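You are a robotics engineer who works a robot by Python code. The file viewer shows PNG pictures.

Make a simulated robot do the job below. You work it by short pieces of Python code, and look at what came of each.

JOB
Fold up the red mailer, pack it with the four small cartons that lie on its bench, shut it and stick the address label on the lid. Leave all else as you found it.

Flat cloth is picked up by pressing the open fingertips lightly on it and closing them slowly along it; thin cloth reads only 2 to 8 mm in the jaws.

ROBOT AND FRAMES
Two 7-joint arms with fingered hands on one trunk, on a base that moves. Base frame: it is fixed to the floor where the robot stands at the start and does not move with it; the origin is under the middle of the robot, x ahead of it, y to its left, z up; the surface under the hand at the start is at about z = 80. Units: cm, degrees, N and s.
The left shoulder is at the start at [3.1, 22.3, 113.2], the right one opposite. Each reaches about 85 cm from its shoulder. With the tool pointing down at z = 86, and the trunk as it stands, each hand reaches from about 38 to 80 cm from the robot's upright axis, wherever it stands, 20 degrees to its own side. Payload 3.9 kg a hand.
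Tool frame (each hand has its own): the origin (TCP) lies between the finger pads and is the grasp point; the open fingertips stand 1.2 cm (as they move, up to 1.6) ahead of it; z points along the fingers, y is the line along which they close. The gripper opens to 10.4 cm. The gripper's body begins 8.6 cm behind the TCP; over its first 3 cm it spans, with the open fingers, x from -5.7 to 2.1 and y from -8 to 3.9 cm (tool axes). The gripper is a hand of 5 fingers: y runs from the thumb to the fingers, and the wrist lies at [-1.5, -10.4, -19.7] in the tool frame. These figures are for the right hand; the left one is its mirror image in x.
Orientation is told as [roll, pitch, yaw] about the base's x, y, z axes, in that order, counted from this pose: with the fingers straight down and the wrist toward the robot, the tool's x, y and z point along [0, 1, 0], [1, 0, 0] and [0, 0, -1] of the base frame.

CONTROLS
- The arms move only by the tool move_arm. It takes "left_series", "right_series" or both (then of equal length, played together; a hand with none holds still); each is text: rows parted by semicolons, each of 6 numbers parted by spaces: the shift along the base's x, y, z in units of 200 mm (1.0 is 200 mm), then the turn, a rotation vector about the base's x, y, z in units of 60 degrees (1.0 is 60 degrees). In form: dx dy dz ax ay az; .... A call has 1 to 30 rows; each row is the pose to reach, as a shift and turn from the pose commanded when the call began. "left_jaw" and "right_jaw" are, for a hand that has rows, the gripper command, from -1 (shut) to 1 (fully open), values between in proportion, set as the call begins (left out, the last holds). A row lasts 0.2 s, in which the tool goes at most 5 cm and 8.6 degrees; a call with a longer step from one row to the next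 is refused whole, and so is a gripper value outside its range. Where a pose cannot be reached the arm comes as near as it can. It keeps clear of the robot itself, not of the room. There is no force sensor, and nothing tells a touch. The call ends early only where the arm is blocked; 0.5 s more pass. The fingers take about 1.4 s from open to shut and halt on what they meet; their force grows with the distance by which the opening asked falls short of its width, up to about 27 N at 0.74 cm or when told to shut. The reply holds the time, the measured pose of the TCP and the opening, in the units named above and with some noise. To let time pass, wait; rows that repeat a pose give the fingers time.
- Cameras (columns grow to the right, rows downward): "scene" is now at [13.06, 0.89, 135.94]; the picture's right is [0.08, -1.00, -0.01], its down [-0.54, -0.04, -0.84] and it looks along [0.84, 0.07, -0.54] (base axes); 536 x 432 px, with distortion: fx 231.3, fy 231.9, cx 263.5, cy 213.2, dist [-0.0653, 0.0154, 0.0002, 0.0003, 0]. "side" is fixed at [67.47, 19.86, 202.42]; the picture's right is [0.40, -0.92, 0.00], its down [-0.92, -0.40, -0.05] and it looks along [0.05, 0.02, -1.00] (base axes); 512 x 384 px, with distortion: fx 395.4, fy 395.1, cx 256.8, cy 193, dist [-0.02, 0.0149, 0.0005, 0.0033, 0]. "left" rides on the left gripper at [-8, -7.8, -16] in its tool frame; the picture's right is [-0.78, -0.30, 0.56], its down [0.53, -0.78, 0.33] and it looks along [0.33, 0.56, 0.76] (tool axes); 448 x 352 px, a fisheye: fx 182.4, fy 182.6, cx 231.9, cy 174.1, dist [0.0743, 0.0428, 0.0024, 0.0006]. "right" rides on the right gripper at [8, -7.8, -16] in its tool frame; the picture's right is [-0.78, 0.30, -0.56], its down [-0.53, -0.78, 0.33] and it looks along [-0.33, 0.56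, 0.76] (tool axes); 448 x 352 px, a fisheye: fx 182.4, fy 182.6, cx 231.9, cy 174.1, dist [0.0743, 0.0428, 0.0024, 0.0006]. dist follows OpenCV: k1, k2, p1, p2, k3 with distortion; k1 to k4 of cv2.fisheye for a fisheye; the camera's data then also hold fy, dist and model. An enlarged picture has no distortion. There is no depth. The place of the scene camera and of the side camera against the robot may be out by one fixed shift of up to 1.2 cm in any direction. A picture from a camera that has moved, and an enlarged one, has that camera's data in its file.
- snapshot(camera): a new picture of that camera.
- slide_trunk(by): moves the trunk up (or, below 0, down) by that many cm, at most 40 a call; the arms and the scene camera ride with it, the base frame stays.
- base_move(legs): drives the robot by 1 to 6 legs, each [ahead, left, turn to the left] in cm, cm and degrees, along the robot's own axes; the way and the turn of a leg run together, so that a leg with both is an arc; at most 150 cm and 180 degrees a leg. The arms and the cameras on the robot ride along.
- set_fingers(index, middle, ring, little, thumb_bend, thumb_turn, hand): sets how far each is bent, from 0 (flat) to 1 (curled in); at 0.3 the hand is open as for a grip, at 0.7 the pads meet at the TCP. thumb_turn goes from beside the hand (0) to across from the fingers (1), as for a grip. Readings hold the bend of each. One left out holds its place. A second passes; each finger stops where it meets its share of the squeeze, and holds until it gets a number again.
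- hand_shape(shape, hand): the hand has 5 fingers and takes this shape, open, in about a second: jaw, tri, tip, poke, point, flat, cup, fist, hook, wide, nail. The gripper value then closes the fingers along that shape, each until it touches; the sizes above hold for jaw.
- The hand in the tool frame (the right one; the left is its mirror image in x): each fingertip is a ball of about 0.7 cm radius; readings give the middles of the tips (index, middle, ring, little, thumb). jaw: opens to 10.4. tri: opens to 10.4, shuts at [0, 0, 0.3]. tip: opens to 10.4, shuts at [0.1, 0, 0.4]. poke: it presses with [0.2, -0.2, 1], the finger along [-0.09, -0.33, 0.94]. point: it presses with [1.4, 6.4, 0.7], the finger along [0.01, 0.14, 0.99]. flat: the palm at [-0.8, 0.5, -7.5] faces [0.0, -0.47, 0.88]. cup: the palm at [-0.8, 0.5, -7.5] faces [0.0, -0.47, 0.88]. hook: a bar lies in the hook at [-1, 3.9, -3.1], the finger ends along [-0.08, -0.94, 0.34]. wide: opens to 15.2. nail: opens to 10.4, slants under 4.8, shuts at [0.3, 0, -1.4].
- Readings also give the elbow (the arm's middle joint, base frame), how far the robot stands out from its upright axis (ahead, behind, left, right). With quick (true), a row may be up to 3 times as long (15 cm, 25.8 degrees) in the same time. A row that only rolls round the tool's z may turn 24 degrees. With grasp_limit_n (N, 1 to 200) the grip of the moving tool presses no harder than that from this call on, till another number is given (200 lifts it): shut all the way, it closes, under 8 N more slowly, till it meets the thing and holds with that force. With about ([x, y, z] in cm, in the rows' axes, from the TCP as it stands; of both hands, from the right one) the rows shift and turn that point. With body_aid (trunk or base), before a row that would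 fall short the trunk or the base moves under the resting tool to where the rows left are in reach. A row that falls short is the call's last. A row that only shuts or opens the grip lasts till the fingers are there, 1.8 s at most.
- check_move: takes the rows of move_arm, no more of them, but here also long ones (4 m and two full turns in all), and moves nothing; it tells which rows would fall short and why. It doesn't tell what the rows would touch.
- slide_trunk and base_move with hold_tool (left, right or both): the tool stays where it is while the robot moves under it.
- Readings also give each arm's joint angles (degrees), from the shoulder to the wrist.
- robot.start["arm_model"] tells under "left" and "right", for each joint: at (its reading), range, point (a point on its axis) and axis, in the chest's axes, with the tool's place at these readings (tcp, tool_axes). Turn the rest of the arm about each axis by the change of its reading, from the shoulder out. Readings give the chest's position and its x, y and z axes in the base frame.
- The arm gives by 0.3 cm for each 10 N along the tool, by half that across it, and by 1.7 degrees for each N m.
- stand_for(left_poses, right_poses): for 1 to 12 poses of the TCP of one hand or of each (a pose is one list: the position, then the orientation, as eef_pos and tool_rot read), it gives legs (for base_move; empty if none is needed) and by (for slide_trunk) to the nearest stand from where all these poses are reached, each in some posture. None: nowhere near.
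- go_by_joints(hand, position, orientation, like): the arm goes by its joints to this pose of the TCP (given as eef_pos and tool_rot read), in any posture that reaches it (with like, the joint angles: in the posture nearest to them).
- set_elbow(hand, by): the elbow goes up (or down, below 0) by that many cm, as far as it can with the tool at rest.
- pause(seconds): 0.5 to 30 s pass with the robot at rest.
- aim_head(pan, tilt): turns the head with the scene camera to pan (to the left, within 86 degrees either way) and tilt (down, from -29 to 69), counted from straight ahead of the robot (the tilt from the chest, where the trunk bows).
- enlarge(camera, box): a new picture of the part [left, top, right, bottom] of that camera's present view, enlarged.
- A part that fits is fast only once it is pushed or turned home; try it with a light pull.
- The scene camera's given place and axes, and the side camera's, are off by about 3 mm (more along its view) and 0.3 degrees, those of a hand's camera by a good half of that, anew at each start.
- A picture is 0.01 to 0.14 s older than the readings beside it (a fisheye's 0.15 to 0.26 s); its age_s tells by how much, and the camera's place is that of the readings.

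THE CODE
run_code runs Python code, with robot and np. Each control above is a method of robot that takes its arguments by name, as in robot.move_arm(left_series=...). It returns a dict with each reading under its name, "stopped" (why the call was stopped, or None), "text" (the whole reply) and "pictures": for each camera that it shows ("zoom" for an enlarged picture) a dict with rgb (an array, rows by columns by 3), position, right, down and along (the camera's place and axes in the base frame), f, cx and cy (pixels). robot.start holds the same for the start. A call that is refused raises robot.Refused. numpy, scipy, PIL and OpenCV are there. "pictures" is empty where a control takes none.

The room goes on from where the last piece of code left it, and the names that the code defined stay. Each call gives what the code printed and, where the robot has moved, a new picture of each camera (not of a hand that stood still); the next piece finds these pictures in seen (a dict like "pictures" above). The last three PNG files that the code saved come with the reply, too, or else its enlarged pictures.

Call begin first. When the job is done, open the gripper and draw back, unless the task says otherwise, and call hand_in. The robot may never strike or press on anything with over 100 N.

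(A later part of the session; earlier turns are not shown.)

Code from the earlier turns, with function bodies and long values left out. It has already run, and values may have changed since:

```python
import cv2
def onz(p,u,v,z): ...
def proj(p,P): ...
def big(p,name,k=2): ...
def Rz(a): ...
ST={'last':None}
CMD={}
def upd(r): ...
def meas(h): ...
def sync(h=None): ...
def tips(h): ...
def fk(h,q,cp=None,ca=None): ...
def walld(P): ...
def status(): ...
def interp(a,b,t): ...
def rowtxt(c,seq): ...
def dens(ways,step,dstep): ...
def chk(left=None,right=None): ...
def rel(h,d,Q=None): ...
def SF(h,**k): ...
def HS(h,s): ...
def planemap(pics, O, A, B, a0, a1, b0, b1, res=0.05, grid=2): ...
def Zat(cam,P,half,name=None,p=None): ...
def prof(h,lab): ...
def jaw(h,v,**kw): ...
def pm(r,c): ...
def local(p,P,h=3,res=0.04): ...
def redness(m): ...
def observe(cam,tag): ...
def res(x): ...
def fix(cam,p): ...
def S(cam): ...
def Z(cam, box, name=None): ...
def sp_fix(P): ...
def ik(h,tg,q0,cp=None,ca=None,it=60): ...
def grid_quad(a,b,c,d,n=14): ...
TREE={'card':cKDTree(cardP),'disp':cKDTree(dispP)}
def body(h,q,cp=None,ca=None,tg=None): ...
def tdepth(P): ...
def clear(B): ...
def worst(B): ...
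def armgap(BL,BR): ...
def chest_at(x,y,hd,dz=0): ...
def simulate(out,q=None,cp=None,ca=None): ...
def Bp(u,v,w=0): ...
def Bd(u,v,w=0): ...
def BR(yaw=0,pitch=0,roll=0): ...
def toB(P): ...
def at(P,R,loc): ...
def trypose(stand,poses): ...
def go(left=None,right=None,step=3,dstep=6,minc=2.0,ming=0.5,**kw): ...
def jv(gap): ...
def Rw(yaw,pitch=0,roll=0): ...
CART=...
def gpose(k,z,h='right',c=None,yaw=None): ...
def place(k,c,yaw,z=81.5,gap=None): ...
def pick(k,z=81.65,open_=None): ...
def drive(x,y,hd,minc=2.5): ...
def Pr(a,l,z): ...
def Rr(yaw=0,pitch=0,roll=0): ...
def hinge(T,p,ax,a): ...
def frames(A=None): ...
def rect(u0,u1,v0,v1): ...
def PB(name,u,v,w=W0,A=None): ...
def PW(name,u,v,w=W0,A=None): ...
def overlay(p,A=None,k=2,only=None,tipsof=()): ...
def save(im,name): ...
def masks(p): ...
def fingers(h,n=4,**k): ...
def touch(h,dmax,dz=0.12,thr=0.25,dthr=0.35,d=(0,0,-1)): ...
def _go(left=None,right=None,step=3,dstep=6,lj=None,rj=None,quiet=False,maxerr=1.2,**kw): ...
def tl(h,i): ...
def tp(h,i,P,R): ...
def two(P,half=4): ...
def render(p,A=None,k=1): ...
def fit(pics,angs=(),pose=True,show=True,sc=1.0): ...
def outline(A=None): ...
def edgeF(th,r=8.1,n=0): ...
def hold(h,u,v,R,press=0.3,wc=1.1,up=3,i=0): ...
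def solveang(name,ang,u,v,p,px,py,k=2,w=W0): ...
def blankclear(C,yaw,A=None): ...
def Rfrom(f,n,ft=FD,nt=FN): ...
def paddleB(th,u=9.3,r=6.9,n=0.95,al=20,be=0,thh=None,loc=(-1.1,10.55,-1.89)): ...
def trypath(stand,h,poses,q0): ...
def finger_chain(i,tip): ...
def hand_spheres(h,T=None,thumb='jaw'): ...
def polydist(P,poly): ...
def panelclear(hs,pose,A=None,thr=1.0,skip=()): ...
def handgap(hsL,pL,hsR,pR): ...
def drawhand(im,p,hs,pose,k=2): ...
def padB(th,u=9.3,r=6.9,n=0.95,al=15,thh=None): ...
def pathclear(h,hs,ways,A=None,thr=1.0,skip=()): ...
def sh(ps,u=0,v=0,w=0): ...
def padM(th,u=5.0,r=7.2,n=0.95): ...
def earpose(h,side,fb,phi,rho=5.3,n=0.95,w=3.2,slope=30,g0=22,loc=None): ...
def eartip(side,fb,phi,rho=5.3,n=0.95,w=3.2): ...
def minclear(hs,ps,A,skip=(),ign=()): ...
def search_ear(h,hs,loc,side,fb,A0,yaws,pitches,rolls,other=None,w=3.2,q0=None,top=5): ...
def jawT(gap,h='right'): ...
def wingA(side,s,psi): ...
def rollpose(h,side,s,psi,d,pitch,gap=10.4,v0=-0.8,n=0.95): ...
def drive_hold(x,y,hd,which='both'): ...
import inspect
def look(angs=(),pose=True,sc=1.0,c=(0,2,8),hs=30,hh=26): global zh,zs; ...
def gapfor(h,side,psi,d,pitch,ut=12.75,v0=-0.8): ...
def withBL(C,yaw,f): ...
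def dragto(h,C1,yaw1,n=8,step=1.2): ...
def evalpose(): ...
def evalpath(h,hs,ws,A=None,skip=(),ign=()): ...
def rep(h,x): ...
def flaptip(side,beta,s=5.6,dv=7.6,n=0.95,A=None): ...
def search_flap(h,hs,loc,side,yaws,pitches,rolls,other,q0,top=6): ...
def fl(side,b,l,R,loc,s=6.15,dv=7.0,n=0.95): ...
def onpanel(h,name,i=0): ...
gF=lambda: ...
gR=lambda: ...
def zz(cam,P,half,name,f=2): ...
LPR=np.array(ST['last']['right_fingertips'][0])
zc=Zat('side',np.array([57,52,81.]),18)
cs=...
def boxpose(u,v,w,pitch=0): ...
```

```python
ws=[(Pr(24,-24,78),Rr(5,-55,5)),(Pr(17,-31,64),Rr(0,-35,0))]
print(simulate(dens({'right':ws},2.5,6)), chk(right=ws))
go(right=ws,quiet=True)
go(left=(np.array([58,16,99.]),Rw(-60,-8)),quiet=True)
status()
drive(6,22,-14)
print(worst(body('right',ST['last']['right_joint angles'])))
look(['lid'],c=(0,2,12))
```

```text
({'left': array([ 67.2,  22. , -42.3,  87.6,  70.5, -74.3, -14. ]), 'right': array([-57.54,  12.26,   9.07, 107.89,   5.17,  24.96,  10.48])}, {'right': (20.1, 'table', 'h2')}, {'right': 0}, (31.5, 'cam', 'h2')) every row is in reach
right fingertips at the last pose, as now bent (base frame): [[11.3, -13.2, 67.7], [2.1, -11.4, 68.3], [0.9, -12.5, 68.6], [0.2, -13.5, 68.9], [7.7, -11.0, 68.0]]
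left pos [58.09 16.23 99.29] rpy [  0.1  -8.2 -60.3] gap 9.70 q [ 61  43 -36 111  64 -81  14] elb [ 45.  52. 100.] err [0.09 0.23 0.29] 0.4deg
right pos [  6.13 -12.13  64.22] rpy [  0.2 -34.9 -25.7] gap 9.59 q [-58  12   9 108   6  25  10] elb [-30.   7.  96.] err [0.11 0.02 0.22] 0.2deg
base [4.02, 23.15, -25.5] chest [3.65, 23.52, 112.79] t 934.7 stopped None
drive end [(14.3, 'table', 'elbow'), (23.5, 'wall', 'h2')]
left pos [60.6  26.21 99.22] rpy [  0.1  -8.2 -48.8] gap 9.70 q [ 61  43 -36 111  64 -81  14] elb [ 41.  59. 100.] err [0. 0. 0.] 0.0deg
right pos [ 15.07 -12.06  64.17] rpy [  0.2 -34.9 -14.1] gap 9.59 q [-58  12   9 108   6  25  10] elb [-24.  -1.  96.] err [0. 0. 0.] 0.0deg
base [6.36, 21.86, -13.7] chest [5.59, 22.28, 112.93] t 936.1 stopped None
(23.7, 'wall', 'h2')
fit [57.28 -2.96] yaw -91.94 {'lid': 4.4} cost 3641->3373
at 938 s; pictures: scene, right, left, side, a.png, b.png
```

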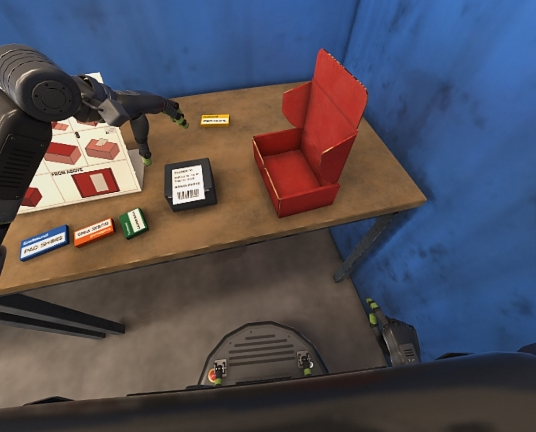

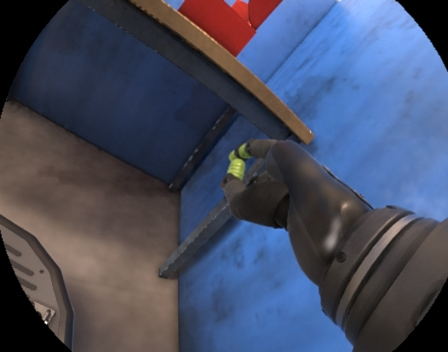

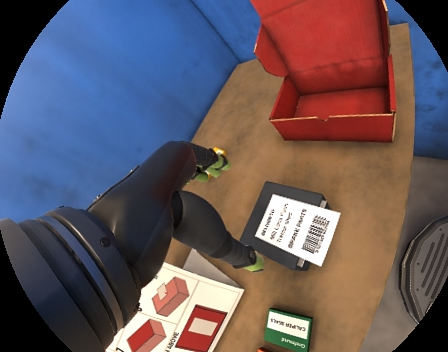

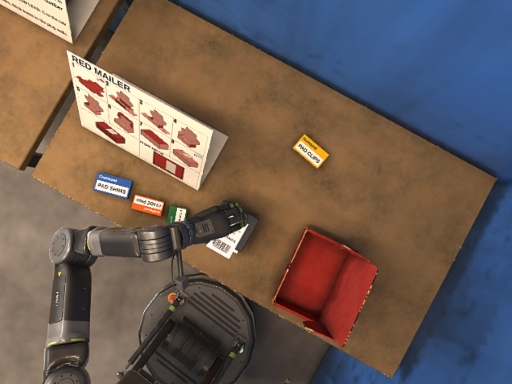

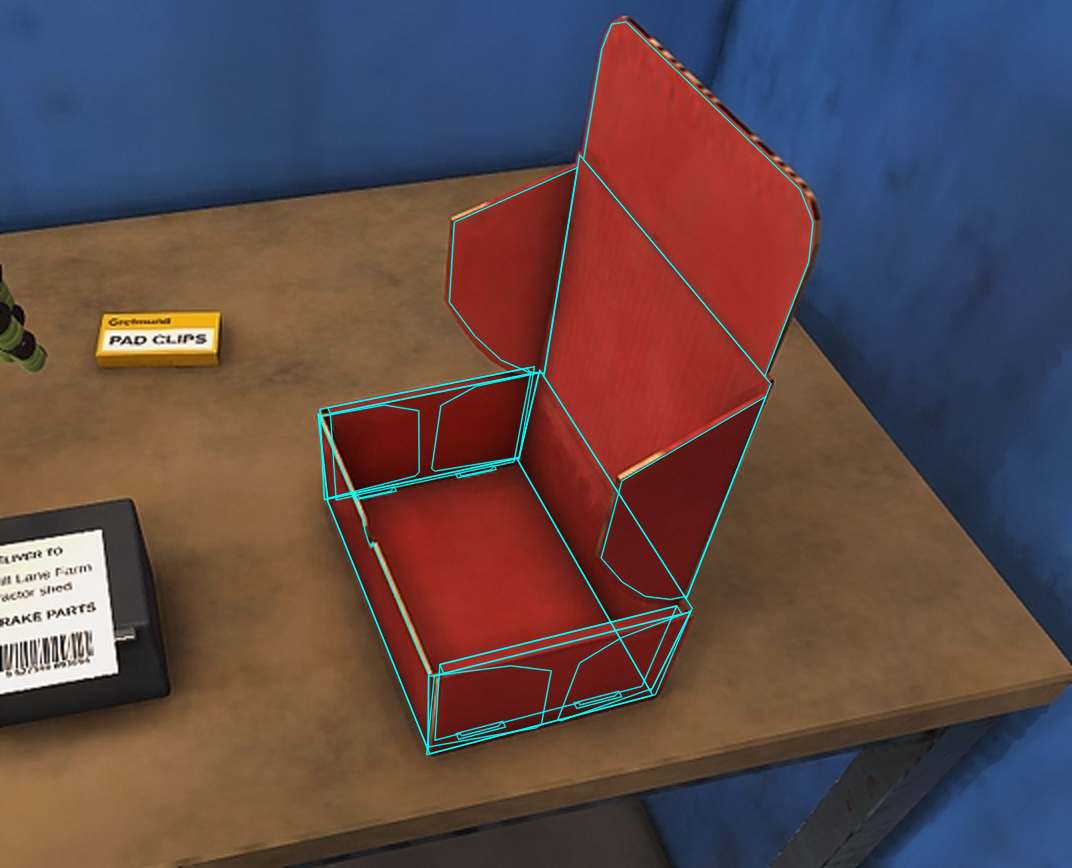

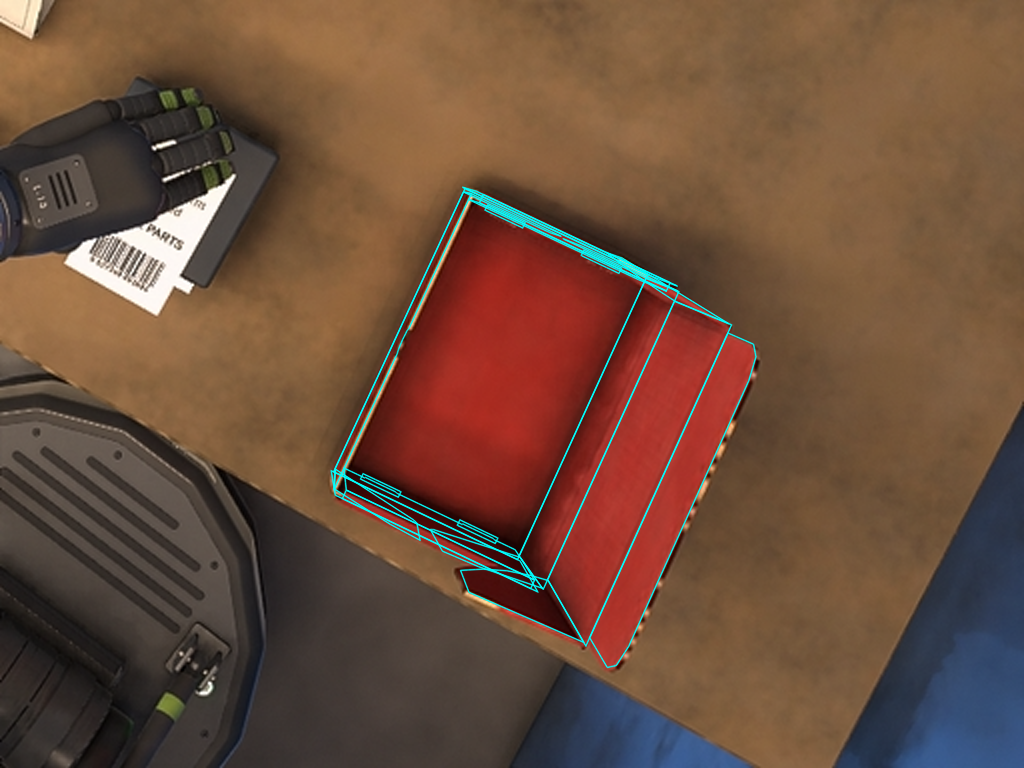

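```python
print(list(TREE))
g=8.3; hs8=hand_spheres('left',jawT(g,'left'))
ws=[(np.array([56,42,95.]),Rw(-15,-4)),gpose('shims',88,'left')]
print(evalpath('left',hs8,ws+[gpose('shims',81.6,'left')],ign=('TABLE',)))
go(left=ws,lj=jv(g),quiet=True)
go(left=gpose('shims',84,'left'),step=2,quiet=True)
status(); print(ST['last']['left_fingertips']); print(tips('left'))
z=Zat('left',np.array([*CART['shims']['c'],81]),10); 
def cartpts(k,c=None,yaw=None,z=None):
    d=CART[k]; c=d['c'] if c is None else c; yaw=d['yaw'] if yaw is None else yaw; z=80+d['h'] if z is None else z
    return np.array([[*c,z]])+np.array([[a*d['w']/2,b*d['l']/2,0] for a,b in((1,1),(1,-1),(-1,-1),(-1,1))])@Rz(yaw).T
def drawpoly(z,Ps,f=2):
    im=cv2.resize(z['rgb'],None,fx=f,fy=f,interpolation=cv2.INTER_CUBIC).copy()
    for P in Ps: cv2.polylines(im,[np.round(((proj(z,P)+0.5)*f-0.5)*16).astype(np.int32)],True,(0,255,255),1,cv2.LINE_AA,4)
    return im
save(drawpoly(z,[cartpts('shims')]),'a.png')
```

```text
['card', 'disp']
((3, '', ''), (6.8, 'table', 'h2'), 0, (43.6, 'up1', 'up1'), array([ 18,  98, -41, 108,  51, -37,  64]))
left pos [57.64 63.65 83.94] rpy [-0.1  0.1  8.8] gap 8.46 q [ 19 101 -40 110  55 -37  62] elb [ 23.  74. 118.] err [-0.15  0.05 -0.06] 0.2deg
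right pos [ 15.06 -12.04  64.18] rpy [  0.2 -35.  -14.2] gap 9.59 q [-58  12   9 108   6  25  10] elb [-24.  -1.  96.] err [-0.01  0.02  0.01] 0.1deg
base [6.36, 21.86, -13.7] chest [5.57, 22.32, 112.93] t 944.0 stopped None
[[-0.62, 4.9, 0.4], [1.11, 4.79, 0.44], [2.79, 5.02, -0.02], [4.32, 5.01, -1.41], [0.0, -4.87, 0.43]]
[[62.58 63.79 83.53]
 [62.2  65.48 83.49]
 [62.17 67.18 83.95]
 [61.93 68.69 85.33]
 [52.83 62.9  83.52]]
at 944 s; pictures: scene, left, side, a.png
```

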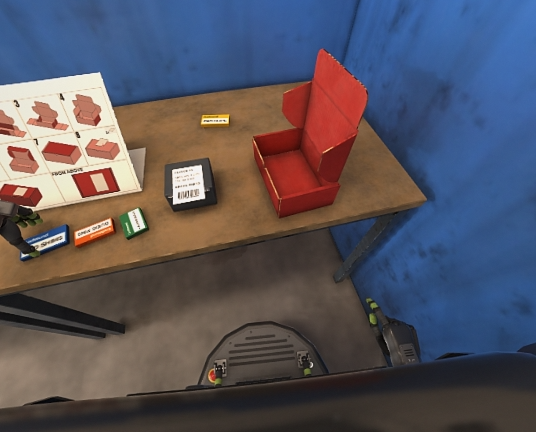

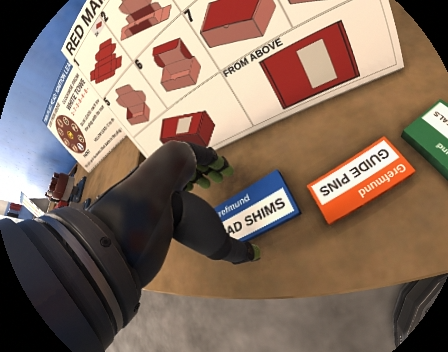

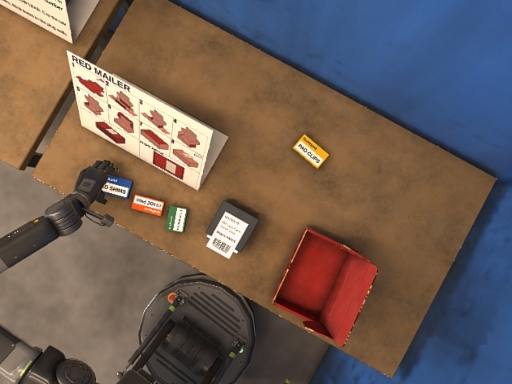

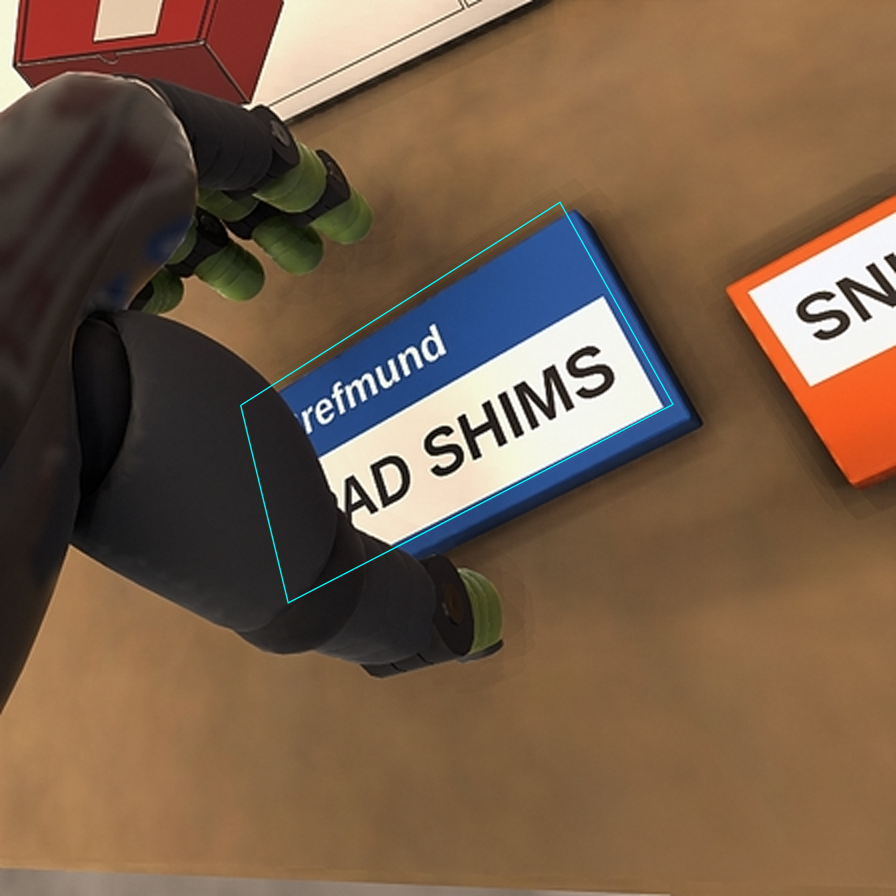

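```python
def grab(k,z=81.55):
    go(left=gpose(k,z,'left'),step=0.8,quiet=True); print('tips z',tips('left')[:,2],meas('left')[0]-CMD['left'][0])
    jaw('left',-1,grasp_limit_n=8); jaw('left',-1); upd(robot.pause(seconds=0.5))
    print(ST['last']['left_finger_gap'],ST['last']['left_fingertips'])
    go(left=rel('left',[0,0,2]),step=1,quiet=True)
    go(left=rel('left',[0,0,10]),step=2.5,quiet=True)
    print(ST['last']['left_finger_gap'],ST['last']['left_fingertips'])
grab('shims')
z=Zat('left',meas('left')[0],10); 
def held(k,dz=0):
    p,R=meas('left'); c=p+R@[0.3,0,0]; return cartpts(k,c[:2],ST['last']['left_tool_rot'][2],p[2]-1.55+CART[k]['h']+dz)
save(drawpoly(z,[held('shims')]),'a.png'); status()
```

```text
tips z [81.03 80.99 81.45 82.83 81.02] [-0.11  0.07 -0.11]
5.1 [[-0.58, 3.11, 0.4], [1.16, 3.03, 0.33], [2.8, 2.9, 0.07], [4.33, 2.6, -1.2], [-0.02, -3.78, 0.34]]
5.12 [[-0.58, 3.11, 0.4], [1.16, 3.03, 0.33], [2.81, 2.84, 0.03], [4.33, 2.6, -1.2], [-0.02, -3.78, 0.34]]
left pos [57.42 63.49 93.58] rpy [-0.1  0.1  8.8] gap 5.12 q [ 22 111 -33 113  74 -42  51] elb [ 20.  74. 123.] err [-0.37 -0.11  0.03] 0.2deg
right pos [ 15.06 -12.04  64.17] rpy [  0.2 -35.  -14.2] gap 9.59 q [-58  12   9 108   6  25  10] elb [-24.  -1.  96.] err [-0.01  0.02  0.  ] 0.1deg
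base [6.36, 21.86, -13.7] chest [5.58, 22.33, 112.92] t 950.5 stopped None
at 951 s; pictures: scene, left, side, a.png
```

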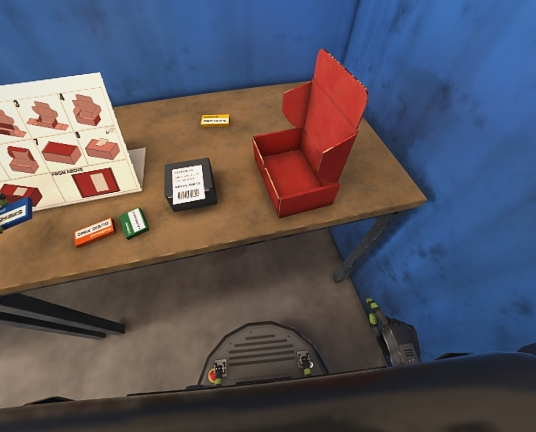

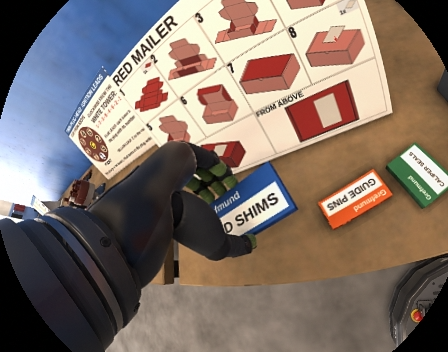

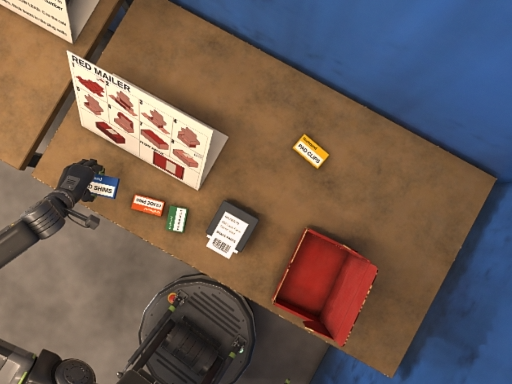

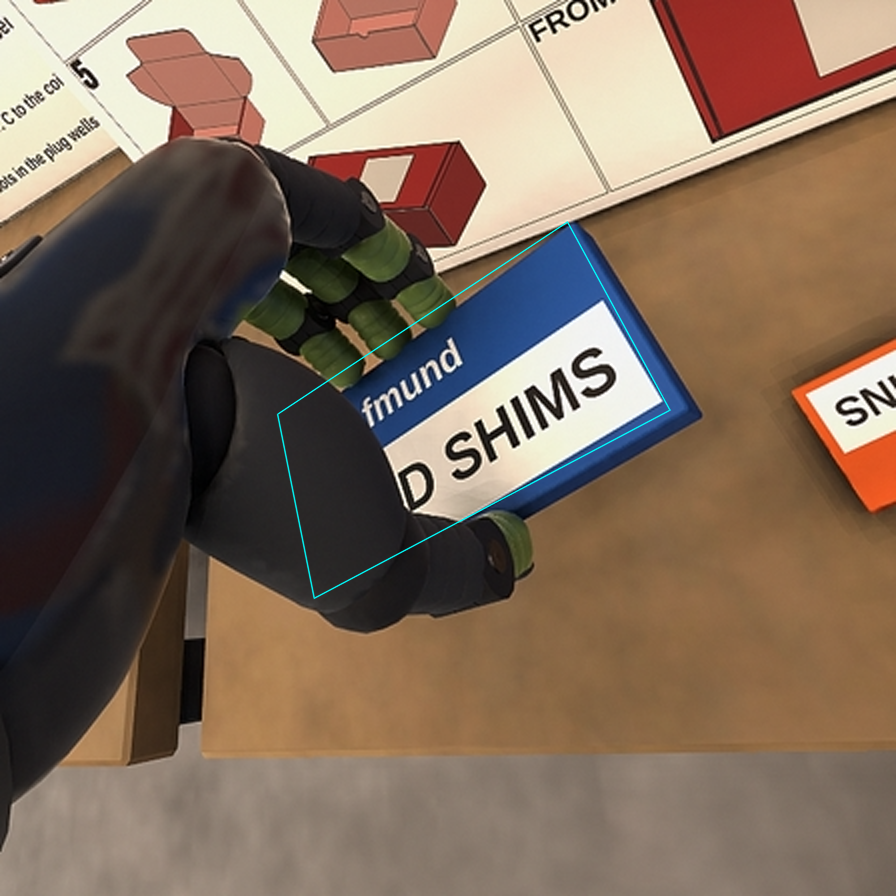

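```python
def boxpose(u,v,w,dy=-3): return at(Bp(u,v,w),BR(dy,0),[0.3,-0.3,0])
def tobox(u,v,via=True):
    hs=hand_spheres('left')
    ws=([(np.array([55,42,95.5]),Rw(-22,0))] if via else [])+[(np.array([57,16,96.]),Rw(-68,0)),boxpose(u,v-1.5,14.5),boxpose(u,v,12)]
    ev=evalpath('left',hs,ws+[boxpose(u,v,2)],ign=('TABLE','base')); print(ev)
    assert ev[0][0]>0.4
    go(left=ws,quiet=True); status(); print(worst(body('left',ST['last']['left_joint angles'])))
tobox(-2.9,0)
look(['lid'],c=(0,2,10))
```

```text
((1.5, 'B', 'middle1'), (10.2, 'disp', 'h2'), np.float64(19.4), (42.8, 'up1', 'up1'), array([-66, 147,  55, 103, 123, -13, -35]))
plan {'left': (13.6, 'disp', 'h2')} {'left': np.float64(15.8)} (42.8, 'up1', 'up1') {'left': array([-66, 147,  65, 100, 120, -22, -29])}
Traceback (most recent call last):
  File "code162", line 8, in <module>
    tobox(-2.9,0)
    ~~~~~^^^^^^^^
  File "code162", line 7, in tobox
    go(left=ws,quiet=True); status(); print(worst(body('left',ST['last']['left_joint angles'])))
    ~~^^^^^^^^^^^^^^^^^^^^
  File "code22", line 11, in go
    if bad: raise RuntimeError('plan refused')
            ^^^^^^^^^^^^^^^^^^^^^^^^^^^^^^^^^^
RuntimeError: plan refused
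at 951 s; pictures: none, as the robot has not moved
```

```python
upd(robot.set_elbow(hand='left',by=-27)); status(); print(worst(body('left',ST['last']['left_joint angles'])))
tobox(-2.9,0)
look(['lid'],c=(0,2,10))
```

```text
left pos [57.53 63.44 93.63] rpy [-0.1  0.1  8.8] gap 5.11 q [ 155  105 -138  113   61  -75   35] elb [ 20.  75. 105.] err [-0.26 -0.16  0.08] 0.2deg
right pos [ 15.06 -12.03  64.16] rpy [  0.1 -35.  -14.2] gap 9.59 q [-58  12   9 108   6  25  10] elb [-24.  -1.  96.] err [-0.01  0.03 -0.01] 0.2deg
base [6.36, 21.86, -13.7] chest [5.57, 22.33, 113.04] t 954.2 stopped None
(17.1, 'card', 'h2')
((1.4, 'B', 'middle1'), (7.2, 'table', 'h2'), 0, (36.9, 'up1', 'up1'), array([  88,   -5, -103,   39,  124,  -50,  -51]))
left pos [59.59 -3.48 91.85] rpy [ -0.1   0.3 -94.9] gap 5.10 q [ 95  -2 -94  46 116 -58 -41] elb [ 46.  32. 113.] err [-0.27 -0.14 -0.15] 0.3deg
right pos [ 15.14 -12.2   64.12] rpy [  0.2 -34.9 -14.2] gap 9.59 q [-58  12   9 108   6  25  10] elb [-24.  -1.  96.] err [ 0.07 -0.14 -0.05] 0.1deg
base [6.36, 21.86, -13.7] chest [5.66, 22.14, 112.95] t 959.6 stopped None
(17.0, 'table', 'h2')
fit [57.27 -2.97] yaw -91.93 {'lid': 4.4} cost 8210->8194
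at 960 s; pictures: scene, left, side, a.png, b.png
```

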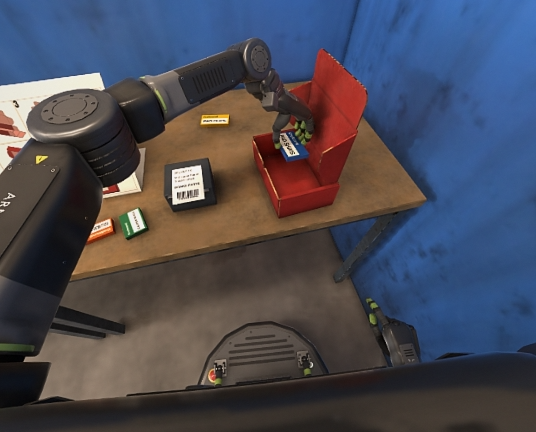

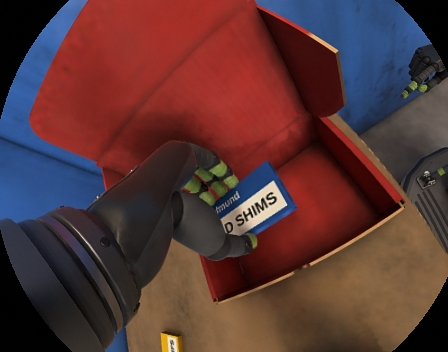

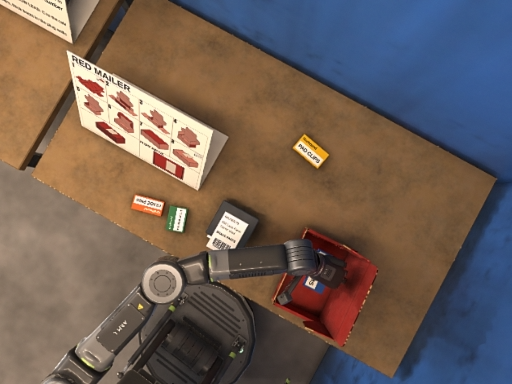

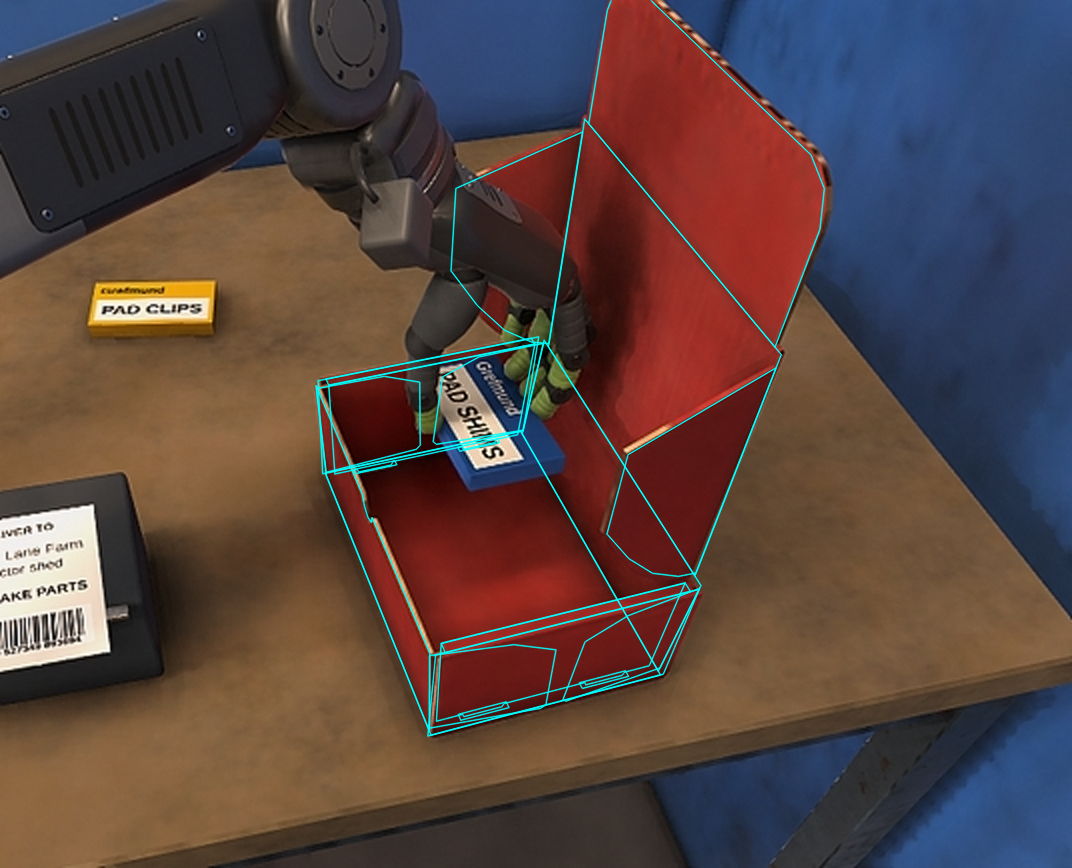

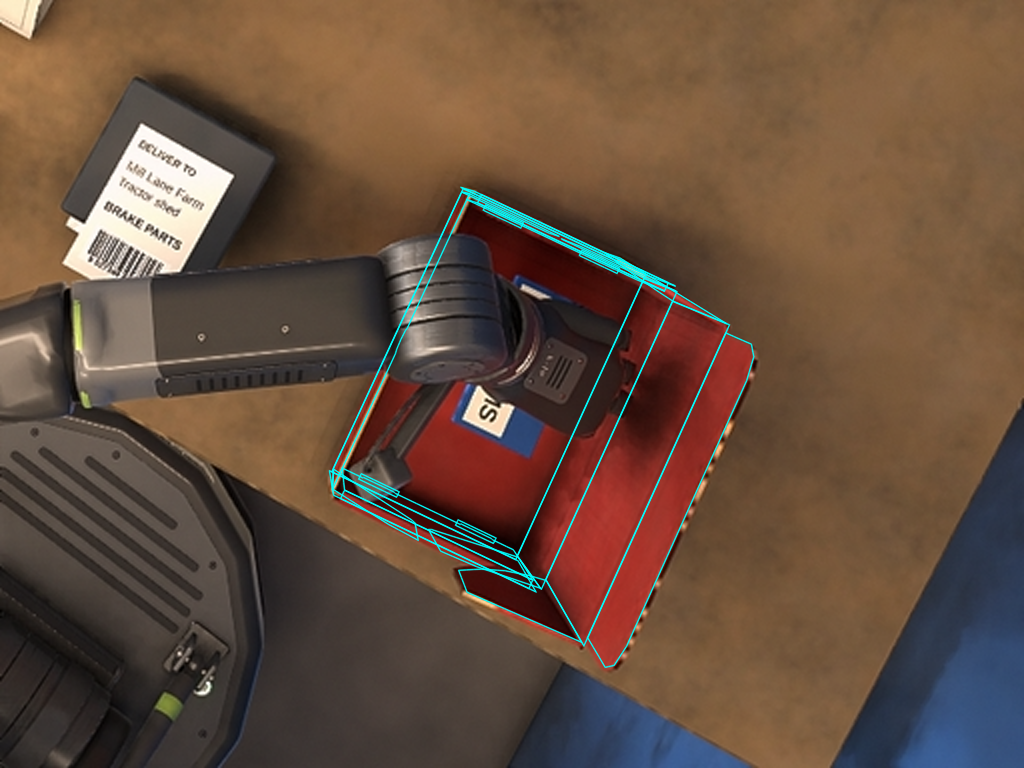

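```python
def setdown(k,u,v,w,extra=1.8,dy=-3):
    go(left=boxpose(u,v,w+1.5,dy),step=2,quiet=True)
    go(left=boxpose(u,v,w,dy),step=0.6,quiet=True); print('err',meas('left')[0]-CMD['left'][0],toB(tips('left'))[:,2])
    g=CART[k]['w']+extra
    jaw('left',jv(g)); jaw('left',jv(g)); upd(robot.pause(seconds=0.5)); print(ST['last']['left_finger_gap'],toB(tips('left'))[:,1])
    go(left=[boxpose(u,v,w+2,dy)],step=1,quiet=True)
    go(left=[boxpose(u,v,12,dy),boxpose(u,v-3,16,dy)],step=2.5,quiet=True)
setdown('shims',-2.9,0,2.0)
go(left=(np.array([60,14,98.]),Rw(-62,0)),quiet=True); status()
look(['lid'],c=(0,2,10))
```

```text
err [-0.15 -0.13  0.31] [2.02 1.92 2.23 3.55 2.01]
7.53 [ 4.86  4.84  5.02  5.22 -4.02]
left pos [59.83 13.97 97.86] rpy [ -0.2  -0.1 -62.1] gap 7.54 q [ 116   31 -111   94  100  -43   13] elb [ 45.  52. 122.] err [-0.17 -0.03 -0.14] 0.2deg
right pos [ 15.13 -12.17  64.13] rpy [  0.2 -34.9 -14.2] gap 9.59 q [-58  12   9 109   6  25  11] elb [-24.  -1.  96.] err [ 0.06 -0.11 -0.04] 0.1deg
base [6.36, 21.86, -13.7] chest [5.55, 22.2, 112.66] t 970.4 stopped None
fit [57.27 -2.97] yaw -91.78 {'lid': 4.3} cost 6039->5955
at 970 s; pictures: scene, left, side, a.png, b.png
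```

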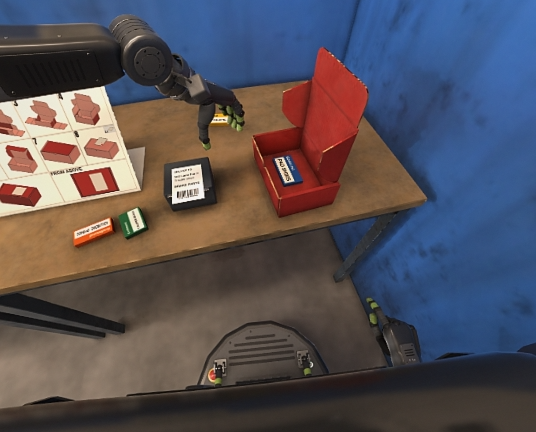

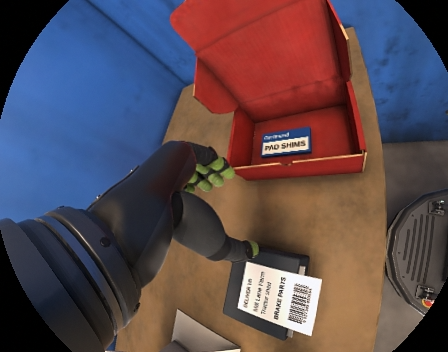

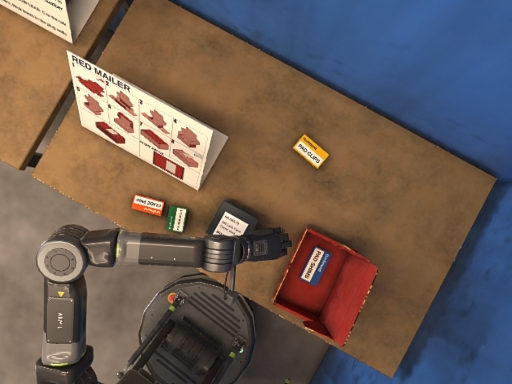

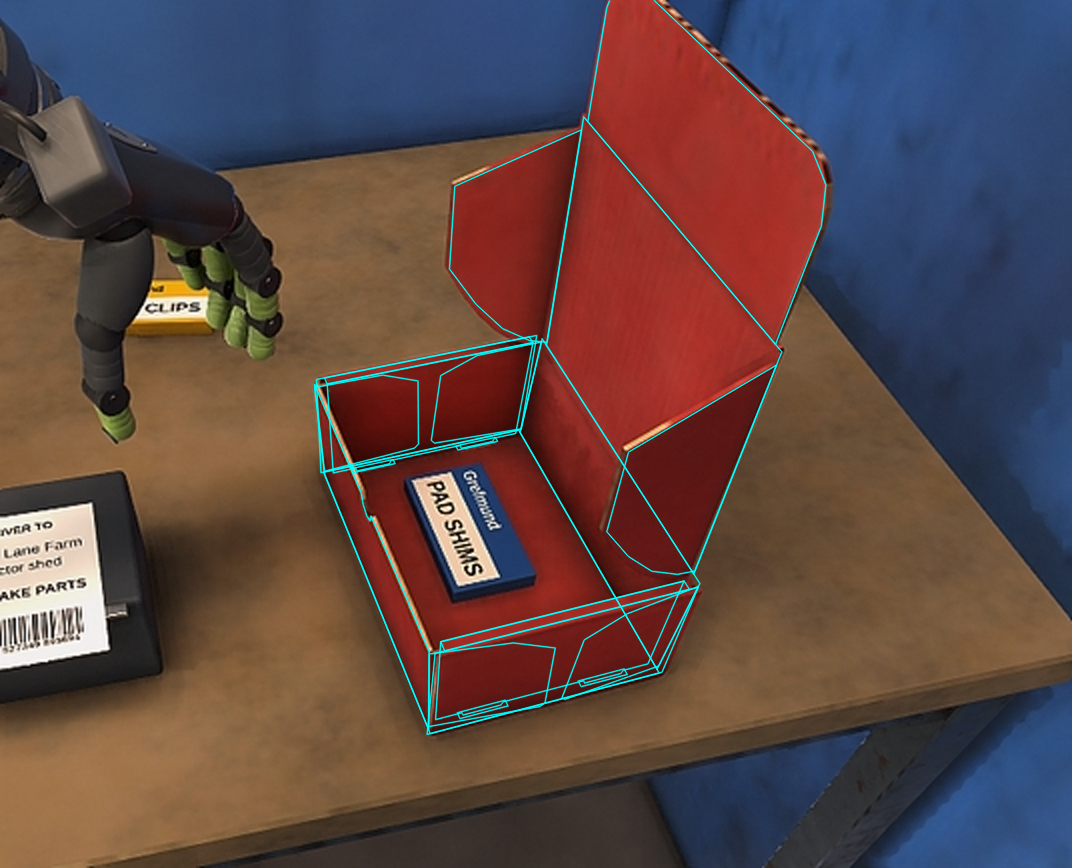

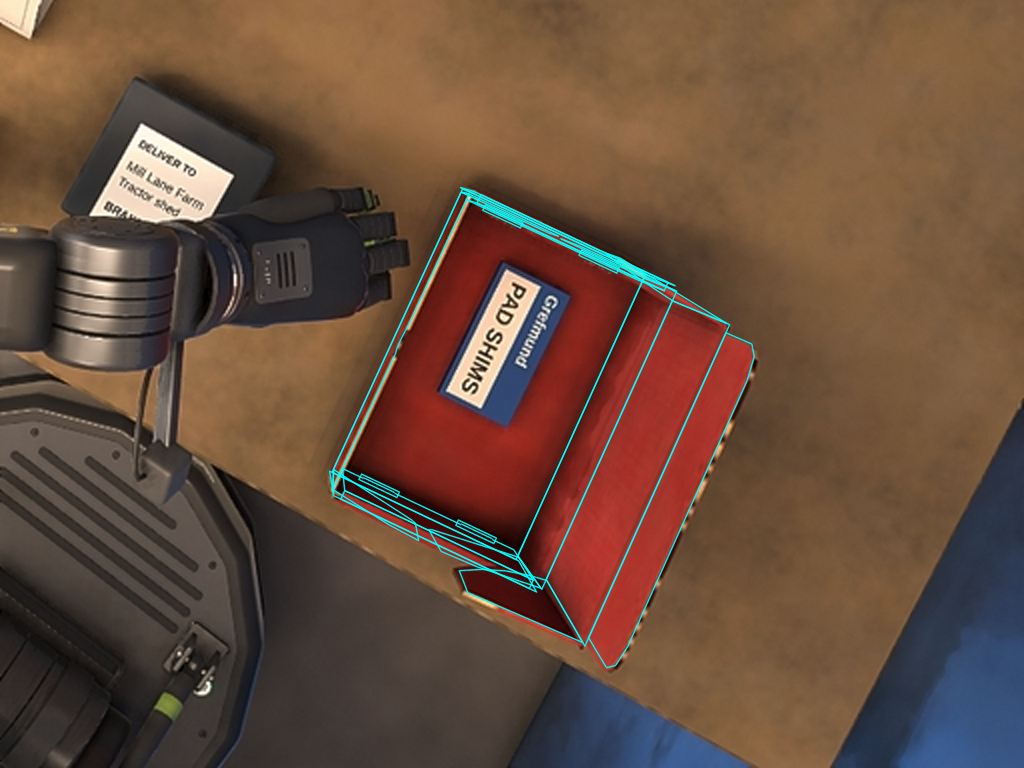

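```python
drive_hold(17.5,21,-20,'left')
print(worst(body('right',ST['last']['right_joint angles'])),worst(body('left',ST['last']['left_joint angles'])))
zc=Zat('side',np.array([91.5,12,81.]),9); save(drawpoly(zc,[cartpts('clips')]),'a.png')
g=8.2; hs8=hand_spheres('left',jawT(g,'left'))
ws=[(np.array([76,15,96.]),Rw(-35,0)),gpose('clips',88,'left')]
print(evalpath('left',hs8,ws+[gpose('clips',81.6,'left')],ign=('TABLE',))); print(chk(left=ws+[gpose('clips',81.5,'left')]))
```

```text
left pos [60.06 13.75 97.9 ] rpy [ -0.1   0.1 -62.2] gap 7.54 q [ 125   43 -115  123   81  -46   44] elb [ 57.  53. 124.] err [ 0.06 -0.25 -0.1 ] 0.2deg
right pos [ 22.86 -13.9   64.13] rpy [  0.2 -35.  -20.5] gap 9.59 q [-58  12   9 109   6  25  11] elb [-15.   1.  96.] err [ 7.79 -1.84 -0.04] 6.4deg
base [17.79, 20.92, -19.7] chest [17.11, 21.34, 112.93] t 973.5 stopped None
(18.8, 'table', 'h2') (16.4, 'disp', 'h2')
((3, '', ''), (6.8, 'table', 'h2'), 0, (40.0, 'up1', 'up1'), array([  93,   13, -118,   43,   84,  -40,   45]))
every row is in reach
left fingertips at the last pose, as now bent (base frame): [[95.7, 9.8, 81.1], [96.1, 11.4, 81.1], [96.7, 12.9, 81.4], [97.3, 14.4, 82.9], [87.3, 13.1, 81.3]]
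at 973 s; pictures: scene, right, left, side, a.png
```

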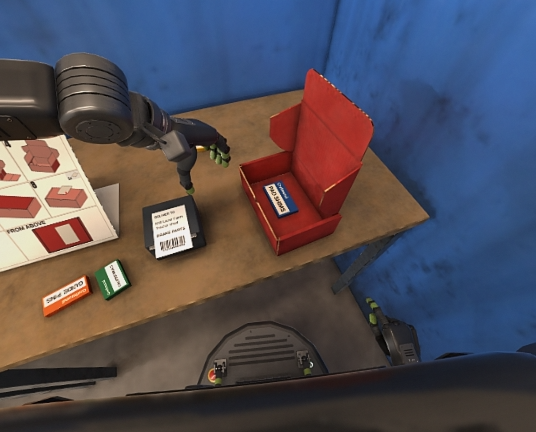

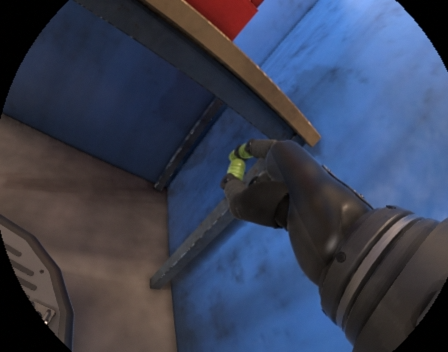

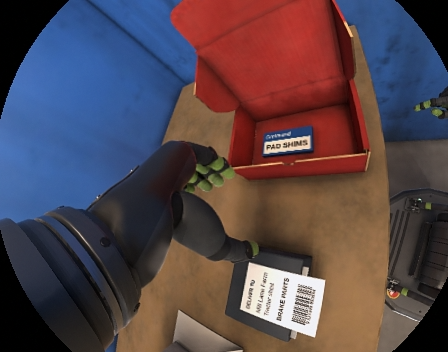

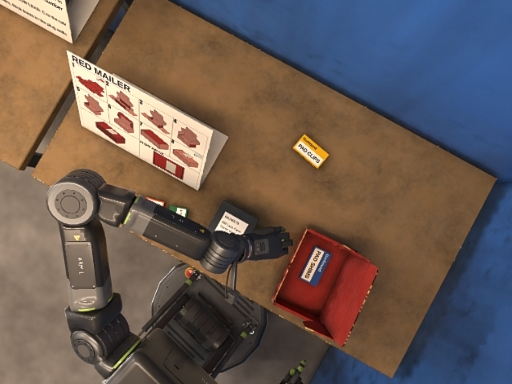

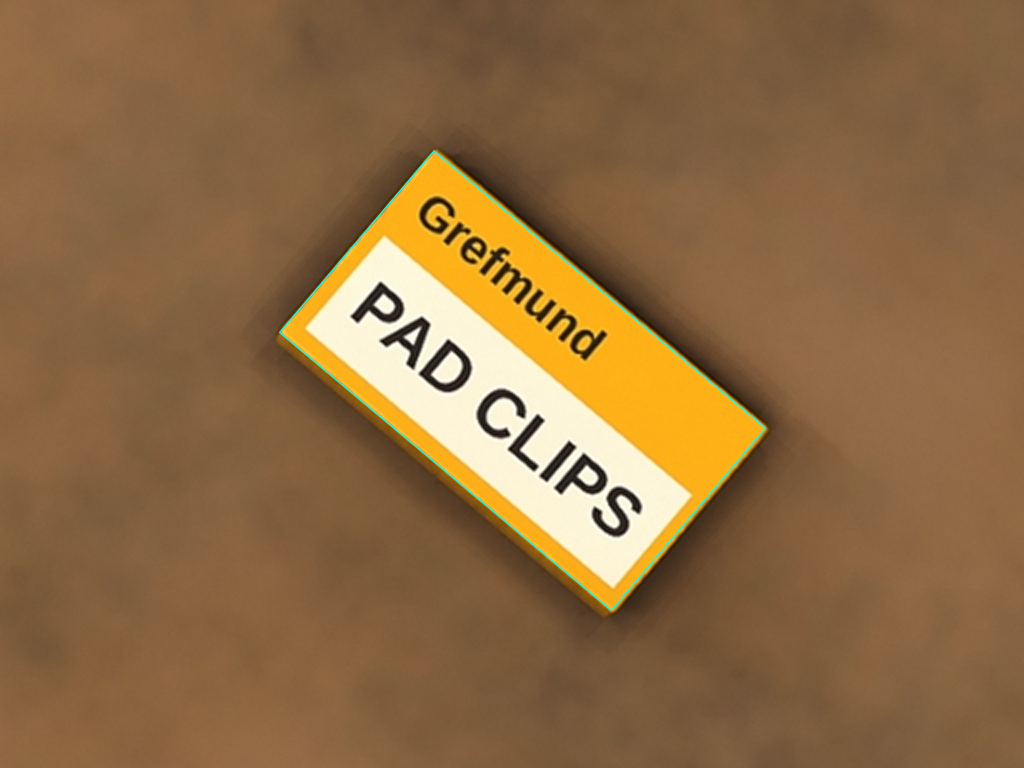

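```python
go(left=ws,lj=jv(g),quiet=True)
go(left=gpose('clips',84,'left'),step=2,quiet=True)
status(); print(worst(body('left',ST['last']['left_joint angles'])))
z=Zat('left',np.array([*CART['clips']['c'],81]),10); save(drawpoly(z,[cartpts('clips')]),'b.png')
grab('clips',81.55)
z=Zat('left',meas('left')[0],10); save(drawpoly(z,[held('clips')]),'a.png'); status()
```

```text
left pos [91.59 11.75 84.18] rpy [  0.1   0.  -17. ] gap 8.20 q [  95   15 -116   45   82  -43   45] elb [ 61.  36. 112.] err [0.11 0.12 0.18] 0.1deg
right pos [ 22.9  -13.93  64.11] rpy [  0.2 -34.9 -20.5] gap 9.59 q [-58  12   9 108   6  25  11] elb [-15.   1.  96.] err [ 0.04 -0.03 -0.02] 0.1deg
base [17.78, 20.92, -19.7] chest [17.06, 21.3, 113.09] t 978.1 stopped None
(9.3, 'table', 'h2')
tips z [81.22 81.22 81.6  83.17 81.28] [ 0.17 -0.04  0.1 ]
4.99 [[-0.61, 3.06, 0.44], [1.1, 3.1, 0.37], [2.74, 2.96, -0.03], [4.16, 2.75, -1.23], [-0.09, -3.56, 0.29]]
4.93 [[-0.61, 3.06, 0.44], [1.07, 3.16, 0.41], [2.79, 2.85, -0.01], [4.16, 2.75, -1.23], [-0.08, -3.56, 0.33]]
left pos [91.82 11.77 93.47] rpy [ -0.1   0.  -16.9] gap 4.93 q [ 105   16 -114   48   88  -51   41] elb [ 61.  37. 117.] err [ 0.34  0.14 -0.08] 0.1deg
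right pos [ 22.91 -13.93  64.1 ] rpy [  0.2 -34.9 -20.5] gap 9.59 q [-58  12   9 108   6  25  11] elb [-15.   1.  96.] err [ 0.05 -0.03 -0.03] 0.1deg
base [17.78, 20.92, -19.7] chest [17.19, 21.37, 112.85] t 984.5 stopped None
at 985 s; pictures: scene, left, side, b.png, a.png
```

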